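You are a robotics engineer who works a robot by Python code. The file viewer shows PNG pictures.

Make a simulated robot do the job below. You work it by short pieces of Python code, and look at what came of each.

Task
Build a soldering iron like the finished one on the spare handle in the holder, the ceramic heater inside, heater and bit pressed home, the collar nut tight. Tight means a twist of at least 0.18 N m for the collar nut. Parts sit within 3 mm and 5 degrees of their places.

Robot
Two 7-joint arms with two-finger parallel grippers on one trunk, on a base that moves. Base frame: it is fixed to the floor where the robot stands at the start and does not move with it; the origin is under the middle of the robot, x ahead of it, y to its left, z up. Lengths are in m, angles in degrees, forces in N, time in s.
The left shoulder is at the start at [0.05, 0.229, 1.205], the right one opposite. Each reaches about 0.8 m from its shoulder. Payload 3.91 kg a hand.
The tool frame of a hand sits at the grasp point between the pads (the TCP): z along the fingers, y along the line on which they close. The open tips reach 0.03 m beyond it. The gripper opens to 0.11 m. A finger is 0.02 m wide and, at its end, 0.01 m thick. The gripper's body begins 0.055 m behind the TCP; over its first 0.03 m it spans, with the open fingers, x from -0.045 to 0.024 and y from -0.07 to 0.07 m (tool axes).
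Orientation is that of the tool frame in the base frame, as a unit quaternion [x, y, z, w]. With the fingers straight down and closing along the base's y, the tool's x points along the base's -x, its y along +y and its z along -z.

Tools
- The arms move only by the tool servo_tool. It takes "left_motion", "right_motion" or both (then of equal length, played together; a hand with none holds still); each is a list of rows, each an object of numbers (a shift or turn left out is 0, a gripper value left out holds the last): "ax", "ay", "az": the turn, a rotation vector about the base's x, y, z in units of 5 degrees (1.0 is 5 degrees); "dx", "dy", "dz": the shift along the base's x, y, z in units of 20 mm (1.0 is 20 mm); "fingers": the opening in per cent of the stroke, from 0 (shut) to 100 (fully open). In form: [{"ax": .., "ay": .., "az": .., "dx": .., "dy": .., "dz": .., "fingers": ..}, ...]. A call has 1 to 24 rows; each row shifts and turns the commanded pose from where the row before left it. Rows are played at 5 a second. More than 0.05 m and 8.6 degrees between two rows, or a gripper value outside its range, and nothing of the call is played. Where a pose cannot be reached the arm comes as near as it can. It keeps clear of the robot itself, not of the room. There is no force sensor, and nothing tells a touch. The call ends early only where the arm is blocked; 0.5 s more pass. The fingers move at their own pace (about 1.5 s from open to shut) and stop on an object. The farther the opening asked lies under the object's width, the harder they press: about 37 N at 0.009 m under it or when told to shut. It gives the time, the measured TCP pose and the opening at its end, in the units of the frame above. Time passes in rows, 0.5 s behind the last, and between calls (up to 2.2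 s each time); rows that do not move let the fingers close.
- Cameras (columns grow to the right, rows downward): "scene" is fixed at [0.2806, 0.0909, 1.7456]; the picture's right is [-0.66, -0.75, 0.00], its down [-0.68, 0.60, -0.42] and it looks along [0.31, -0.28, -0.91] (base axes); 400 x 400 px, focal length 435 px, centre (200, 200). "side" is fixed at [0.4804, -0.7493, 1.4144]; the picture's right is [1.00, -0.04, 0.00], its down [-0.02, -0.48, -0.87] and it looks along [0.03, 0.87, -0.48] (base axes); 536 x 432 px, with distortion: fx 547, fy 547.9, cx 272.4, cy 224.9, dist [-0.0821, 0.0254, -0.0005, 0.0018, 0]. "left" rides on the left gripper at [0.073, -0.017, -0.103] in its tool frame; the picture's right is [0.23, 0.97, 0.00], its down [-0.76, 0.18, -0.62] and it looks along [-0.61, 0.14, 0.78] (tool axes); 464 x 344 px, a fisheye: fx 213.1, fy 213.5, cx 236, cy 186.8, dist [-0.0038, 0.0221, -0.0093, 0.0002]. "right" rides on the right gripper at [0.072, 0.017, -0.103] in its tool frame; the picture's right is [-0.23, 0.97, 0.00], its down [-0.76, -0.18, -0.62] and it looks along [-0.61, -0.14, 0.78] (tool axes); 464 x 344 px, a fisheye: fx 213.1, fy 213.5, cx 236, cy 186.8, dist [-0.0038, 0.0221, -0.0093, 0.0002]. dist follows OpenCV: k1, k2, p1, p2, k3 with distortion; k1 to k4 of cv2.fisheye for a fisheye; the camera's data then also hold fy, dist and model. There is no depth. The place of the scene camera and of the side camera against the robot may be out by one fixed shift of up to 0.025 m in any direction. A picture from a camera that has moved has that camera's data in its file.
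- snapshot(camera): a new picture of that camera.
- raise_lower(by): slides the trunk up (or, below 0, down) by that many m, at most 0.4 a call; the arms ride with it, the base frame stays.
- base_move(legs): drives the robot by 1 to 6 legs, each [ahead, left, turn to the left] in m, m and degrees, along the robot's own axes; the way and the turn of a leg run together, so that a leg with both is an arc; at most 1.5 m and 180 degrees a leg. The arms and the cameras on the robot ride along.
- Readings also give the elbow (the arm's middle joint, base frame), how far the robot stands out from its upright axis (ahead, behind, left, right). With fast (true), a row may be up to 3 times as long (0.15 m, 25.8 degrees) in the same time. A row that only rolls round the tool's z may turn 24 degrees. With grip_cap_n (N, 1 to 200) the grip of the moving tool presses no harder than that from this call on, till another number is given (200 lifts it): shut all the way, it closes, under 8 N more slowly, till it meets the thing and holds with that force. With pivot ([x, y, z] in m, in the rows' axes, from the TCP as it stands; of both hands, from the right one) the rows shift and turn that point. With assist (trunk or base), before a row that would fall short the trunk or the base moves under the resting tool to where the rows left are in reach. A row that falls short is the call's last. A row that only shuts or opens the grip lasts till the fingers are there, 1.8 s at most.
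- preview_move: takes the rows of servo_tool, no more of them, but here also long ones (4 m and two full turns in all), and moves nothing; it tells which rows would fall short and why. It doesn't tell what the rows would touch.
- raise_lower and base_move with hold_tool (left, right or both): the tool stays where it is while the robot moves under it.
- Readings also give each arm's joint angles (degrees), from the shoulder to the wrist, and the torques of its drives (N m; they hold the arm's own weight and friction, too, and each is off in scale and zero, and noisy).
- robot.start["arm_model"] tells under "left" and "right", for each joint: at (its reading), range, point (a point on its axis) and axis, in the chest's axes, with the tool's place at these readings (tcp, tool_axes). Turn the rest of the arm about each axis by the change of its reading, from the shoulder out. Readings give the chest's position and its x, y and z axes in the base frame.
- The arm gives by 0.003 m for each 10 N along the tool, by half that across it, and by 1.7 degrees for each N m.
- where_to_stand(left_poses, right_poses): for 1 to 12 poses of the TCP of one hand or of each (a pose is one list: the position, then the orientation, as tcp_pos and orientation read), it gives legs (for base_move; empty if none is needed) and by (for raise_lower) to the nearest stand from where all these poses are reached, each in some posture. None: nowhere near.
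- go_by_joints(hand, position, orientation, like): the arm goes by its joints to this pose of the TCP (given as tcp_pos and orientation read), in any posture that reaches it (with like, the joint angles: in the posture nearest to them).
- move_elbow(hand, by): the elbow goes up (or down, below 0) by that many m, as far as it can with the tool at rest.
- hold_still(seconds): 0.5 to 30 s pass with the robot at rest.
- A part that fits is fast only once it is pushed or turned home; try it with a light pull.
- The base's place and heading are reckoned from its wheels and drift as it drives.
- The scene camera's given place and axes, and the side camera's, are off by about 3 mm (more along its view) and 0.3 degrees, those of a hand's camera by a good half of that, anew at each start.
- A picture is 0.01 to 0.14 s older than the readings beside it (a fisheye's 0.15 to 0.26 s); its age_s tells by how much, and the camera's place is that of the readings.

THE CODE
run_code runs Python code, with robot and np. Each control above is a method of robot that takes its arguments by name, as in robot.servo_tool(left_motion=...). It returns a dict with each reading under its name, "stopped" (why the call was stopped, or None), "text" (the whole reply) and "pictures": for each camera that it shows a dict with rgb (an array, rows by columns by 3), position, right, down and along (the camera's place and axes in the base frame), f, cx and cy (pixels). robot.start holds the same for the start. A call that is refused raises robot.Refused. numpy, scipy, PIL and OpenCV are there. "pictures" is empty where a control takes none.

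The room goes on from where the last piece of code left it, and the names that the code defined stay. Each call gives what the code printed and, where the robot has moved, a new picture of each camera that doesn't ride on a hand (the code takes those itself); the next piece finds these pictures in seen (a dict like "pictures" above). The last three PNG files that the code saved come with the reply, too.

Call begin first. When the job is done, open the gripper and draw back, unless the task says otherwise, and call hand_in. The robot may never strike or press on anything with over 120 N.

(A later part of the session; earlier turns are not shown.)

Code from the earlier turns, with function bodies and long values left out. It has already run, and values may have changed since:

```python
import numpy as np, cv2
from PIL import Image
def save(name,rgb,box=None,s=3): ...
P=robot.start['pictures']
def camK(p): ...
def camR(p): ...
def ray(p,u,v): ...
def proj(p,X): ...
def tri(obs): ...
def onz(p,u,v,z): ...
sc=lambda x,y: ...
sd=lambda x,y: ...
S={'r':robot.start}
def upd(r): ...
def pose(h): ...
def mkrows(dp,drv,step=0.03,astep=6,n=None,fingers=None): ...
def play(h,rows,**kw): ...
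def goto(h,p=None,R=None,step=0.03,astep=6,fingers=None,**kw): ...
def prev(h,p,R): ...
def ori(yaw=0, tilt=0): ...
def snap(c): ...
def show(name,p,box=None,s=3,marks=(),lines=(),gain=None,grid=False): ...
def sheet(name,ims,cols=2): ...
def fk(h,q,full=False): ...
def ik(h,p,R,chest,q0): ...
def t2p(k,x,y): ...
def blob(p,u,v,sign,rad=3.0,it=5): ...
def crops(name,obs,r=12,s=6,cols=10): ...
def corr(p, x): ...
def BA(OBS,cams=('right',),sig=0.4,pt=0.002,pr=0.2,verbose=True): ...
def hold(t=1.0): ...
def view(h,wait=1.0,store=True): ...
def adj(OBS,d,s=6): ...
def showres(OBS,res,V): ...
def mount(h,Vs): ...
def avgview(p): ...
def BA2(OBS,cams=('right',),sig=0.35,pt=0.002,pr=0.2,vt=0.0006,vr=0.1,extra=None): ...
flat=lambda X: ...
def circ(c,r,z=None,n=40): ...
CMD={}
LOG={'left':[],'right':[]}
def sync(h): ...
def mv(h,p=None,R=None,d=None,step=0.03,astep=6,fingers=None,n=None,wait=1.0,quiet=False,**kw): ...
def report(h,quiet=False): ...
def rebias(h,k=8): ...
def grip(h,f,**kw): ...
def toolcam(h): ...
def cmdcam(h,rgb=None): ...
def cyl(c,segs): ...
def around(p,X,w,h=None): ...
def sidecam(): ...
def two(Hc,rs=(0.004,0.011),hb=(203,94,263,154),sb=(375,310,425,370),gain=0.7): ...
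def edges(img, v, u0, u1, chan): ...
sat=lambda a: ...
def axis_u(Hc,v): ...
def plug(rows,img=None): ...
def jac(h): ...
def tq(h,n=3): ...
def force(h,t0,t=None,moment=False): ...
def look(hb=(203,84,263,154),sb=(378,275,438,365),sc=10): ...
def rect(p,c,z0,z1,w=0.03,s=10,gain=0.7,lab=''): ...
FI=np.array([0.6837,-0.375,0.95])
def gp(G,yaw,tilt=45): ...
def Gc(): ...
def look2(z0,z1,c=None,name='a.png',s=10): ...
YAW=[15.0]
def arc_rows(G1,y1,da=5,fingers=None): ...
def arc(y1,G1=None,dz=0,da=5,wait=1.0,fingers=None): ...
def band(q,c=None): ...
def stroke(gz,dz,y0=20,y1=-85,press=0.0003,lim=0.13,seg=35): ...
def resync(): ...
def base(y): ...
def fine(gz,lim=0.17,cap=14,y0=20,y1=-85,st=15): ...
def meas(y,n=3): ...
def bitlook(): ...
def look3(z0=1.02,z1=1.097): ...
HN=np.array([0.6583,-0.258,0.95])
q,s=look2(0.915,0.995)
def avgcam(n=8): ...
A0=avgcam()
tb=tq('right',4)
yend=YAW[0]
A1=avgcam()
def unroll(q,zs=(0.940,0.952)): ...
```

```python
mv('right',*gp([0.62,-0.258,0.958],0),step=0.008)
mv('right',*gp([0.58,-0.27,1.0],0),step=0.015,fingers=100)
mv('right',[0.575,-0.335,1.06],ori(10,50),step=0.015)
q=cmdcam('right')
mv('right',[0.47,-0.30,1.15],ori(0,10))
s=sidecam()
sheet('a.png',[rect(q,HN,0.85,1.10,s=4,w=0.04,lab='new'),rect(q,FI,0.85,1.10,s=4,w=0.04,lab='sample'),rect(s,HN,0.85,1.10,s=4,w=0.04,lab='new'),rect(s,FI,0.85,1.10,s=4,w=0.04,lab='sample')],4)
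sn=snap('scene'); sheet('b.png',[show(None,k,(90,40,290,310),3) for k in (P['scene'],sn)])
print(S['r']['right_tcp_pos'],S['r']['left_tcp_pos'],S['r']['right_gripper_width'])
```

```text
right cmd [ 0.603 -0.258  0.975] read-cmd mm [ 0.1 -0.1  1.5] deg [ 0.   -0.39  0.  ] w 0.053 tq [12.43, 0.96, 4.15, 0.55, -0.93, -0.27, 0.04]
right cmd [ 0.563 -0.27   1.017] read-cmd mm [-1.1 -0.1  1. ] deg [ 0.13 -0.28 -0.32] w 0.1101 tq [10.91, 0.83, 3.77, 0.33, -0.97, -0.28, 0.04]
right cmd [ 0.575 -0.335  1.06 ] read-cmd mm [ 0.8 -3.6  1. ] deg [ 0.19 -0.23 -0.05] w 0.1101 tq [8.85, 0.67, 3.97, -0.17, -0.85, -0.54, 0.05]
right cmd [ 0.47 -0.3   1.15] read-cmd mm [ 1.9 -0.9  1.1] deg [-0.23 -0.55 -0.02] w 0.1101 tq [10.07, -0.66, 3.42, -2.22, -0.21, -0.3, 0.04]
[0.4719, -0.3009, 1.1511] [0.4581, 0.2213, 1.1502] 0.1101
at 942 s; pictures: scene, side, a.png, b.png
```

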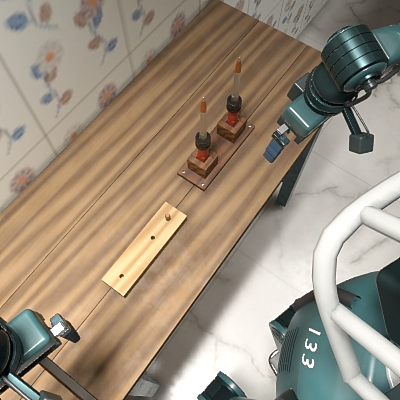

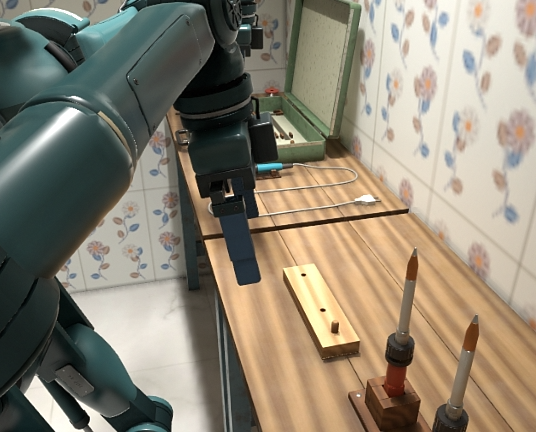

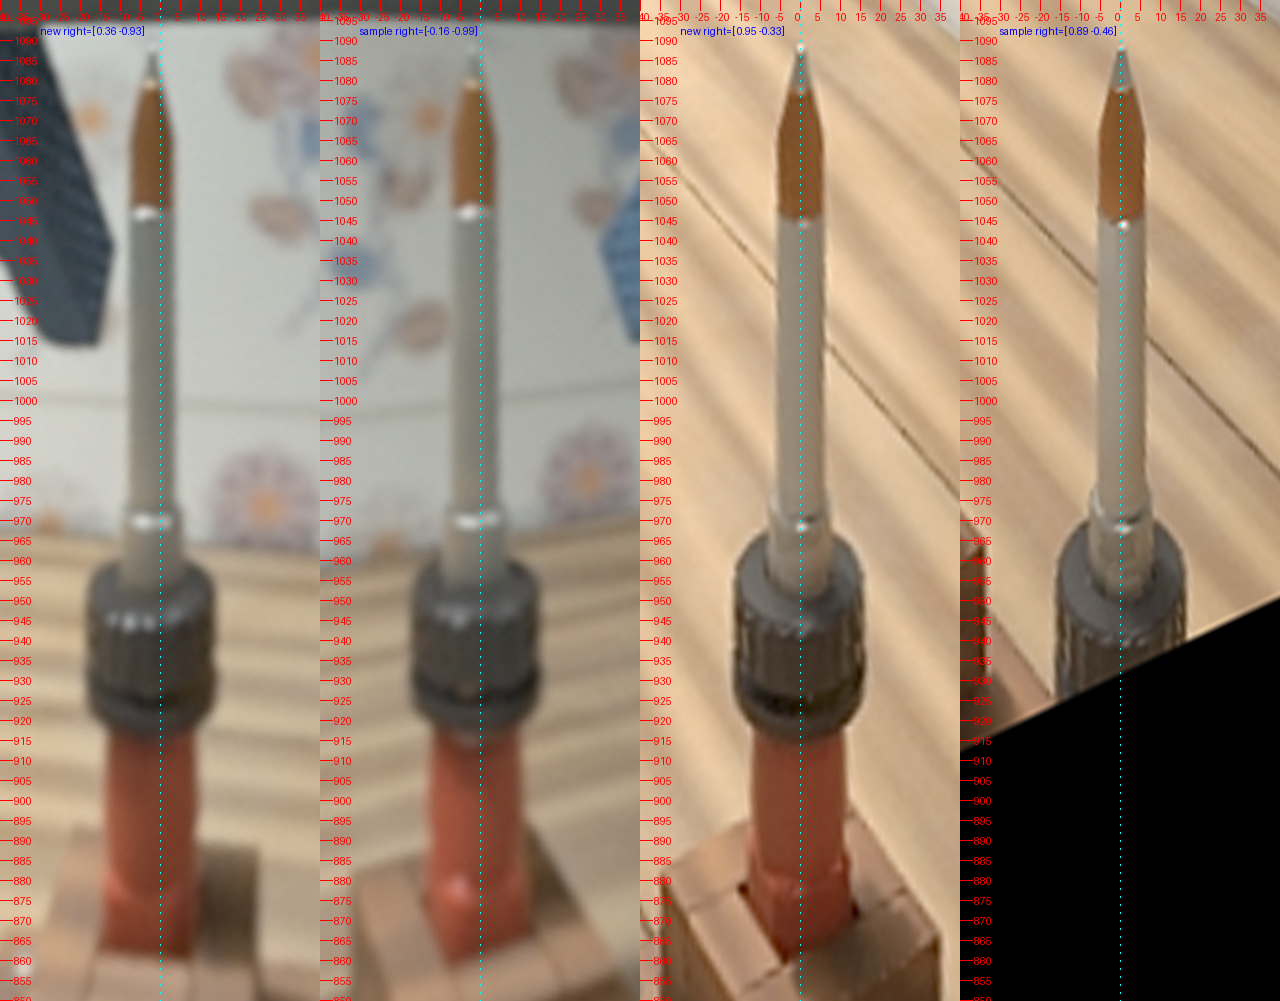

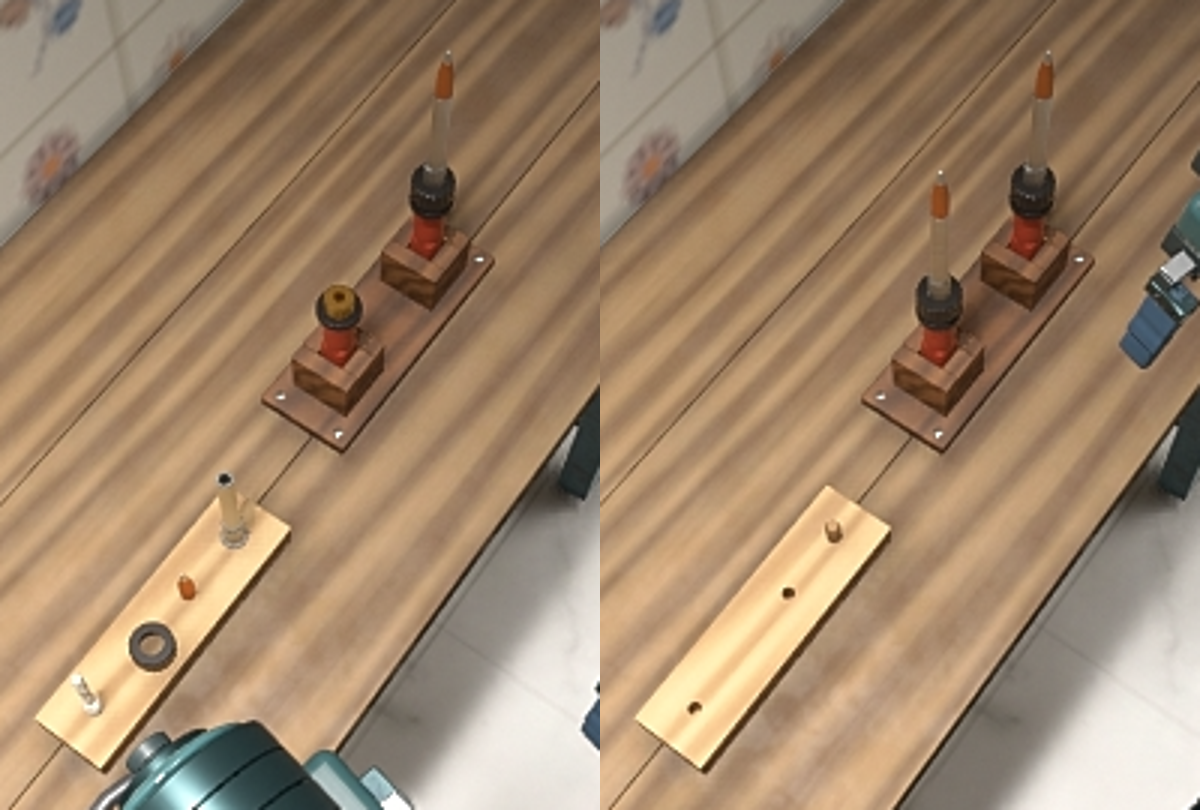

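Request:
hand_in()

```text
Handed in.
```

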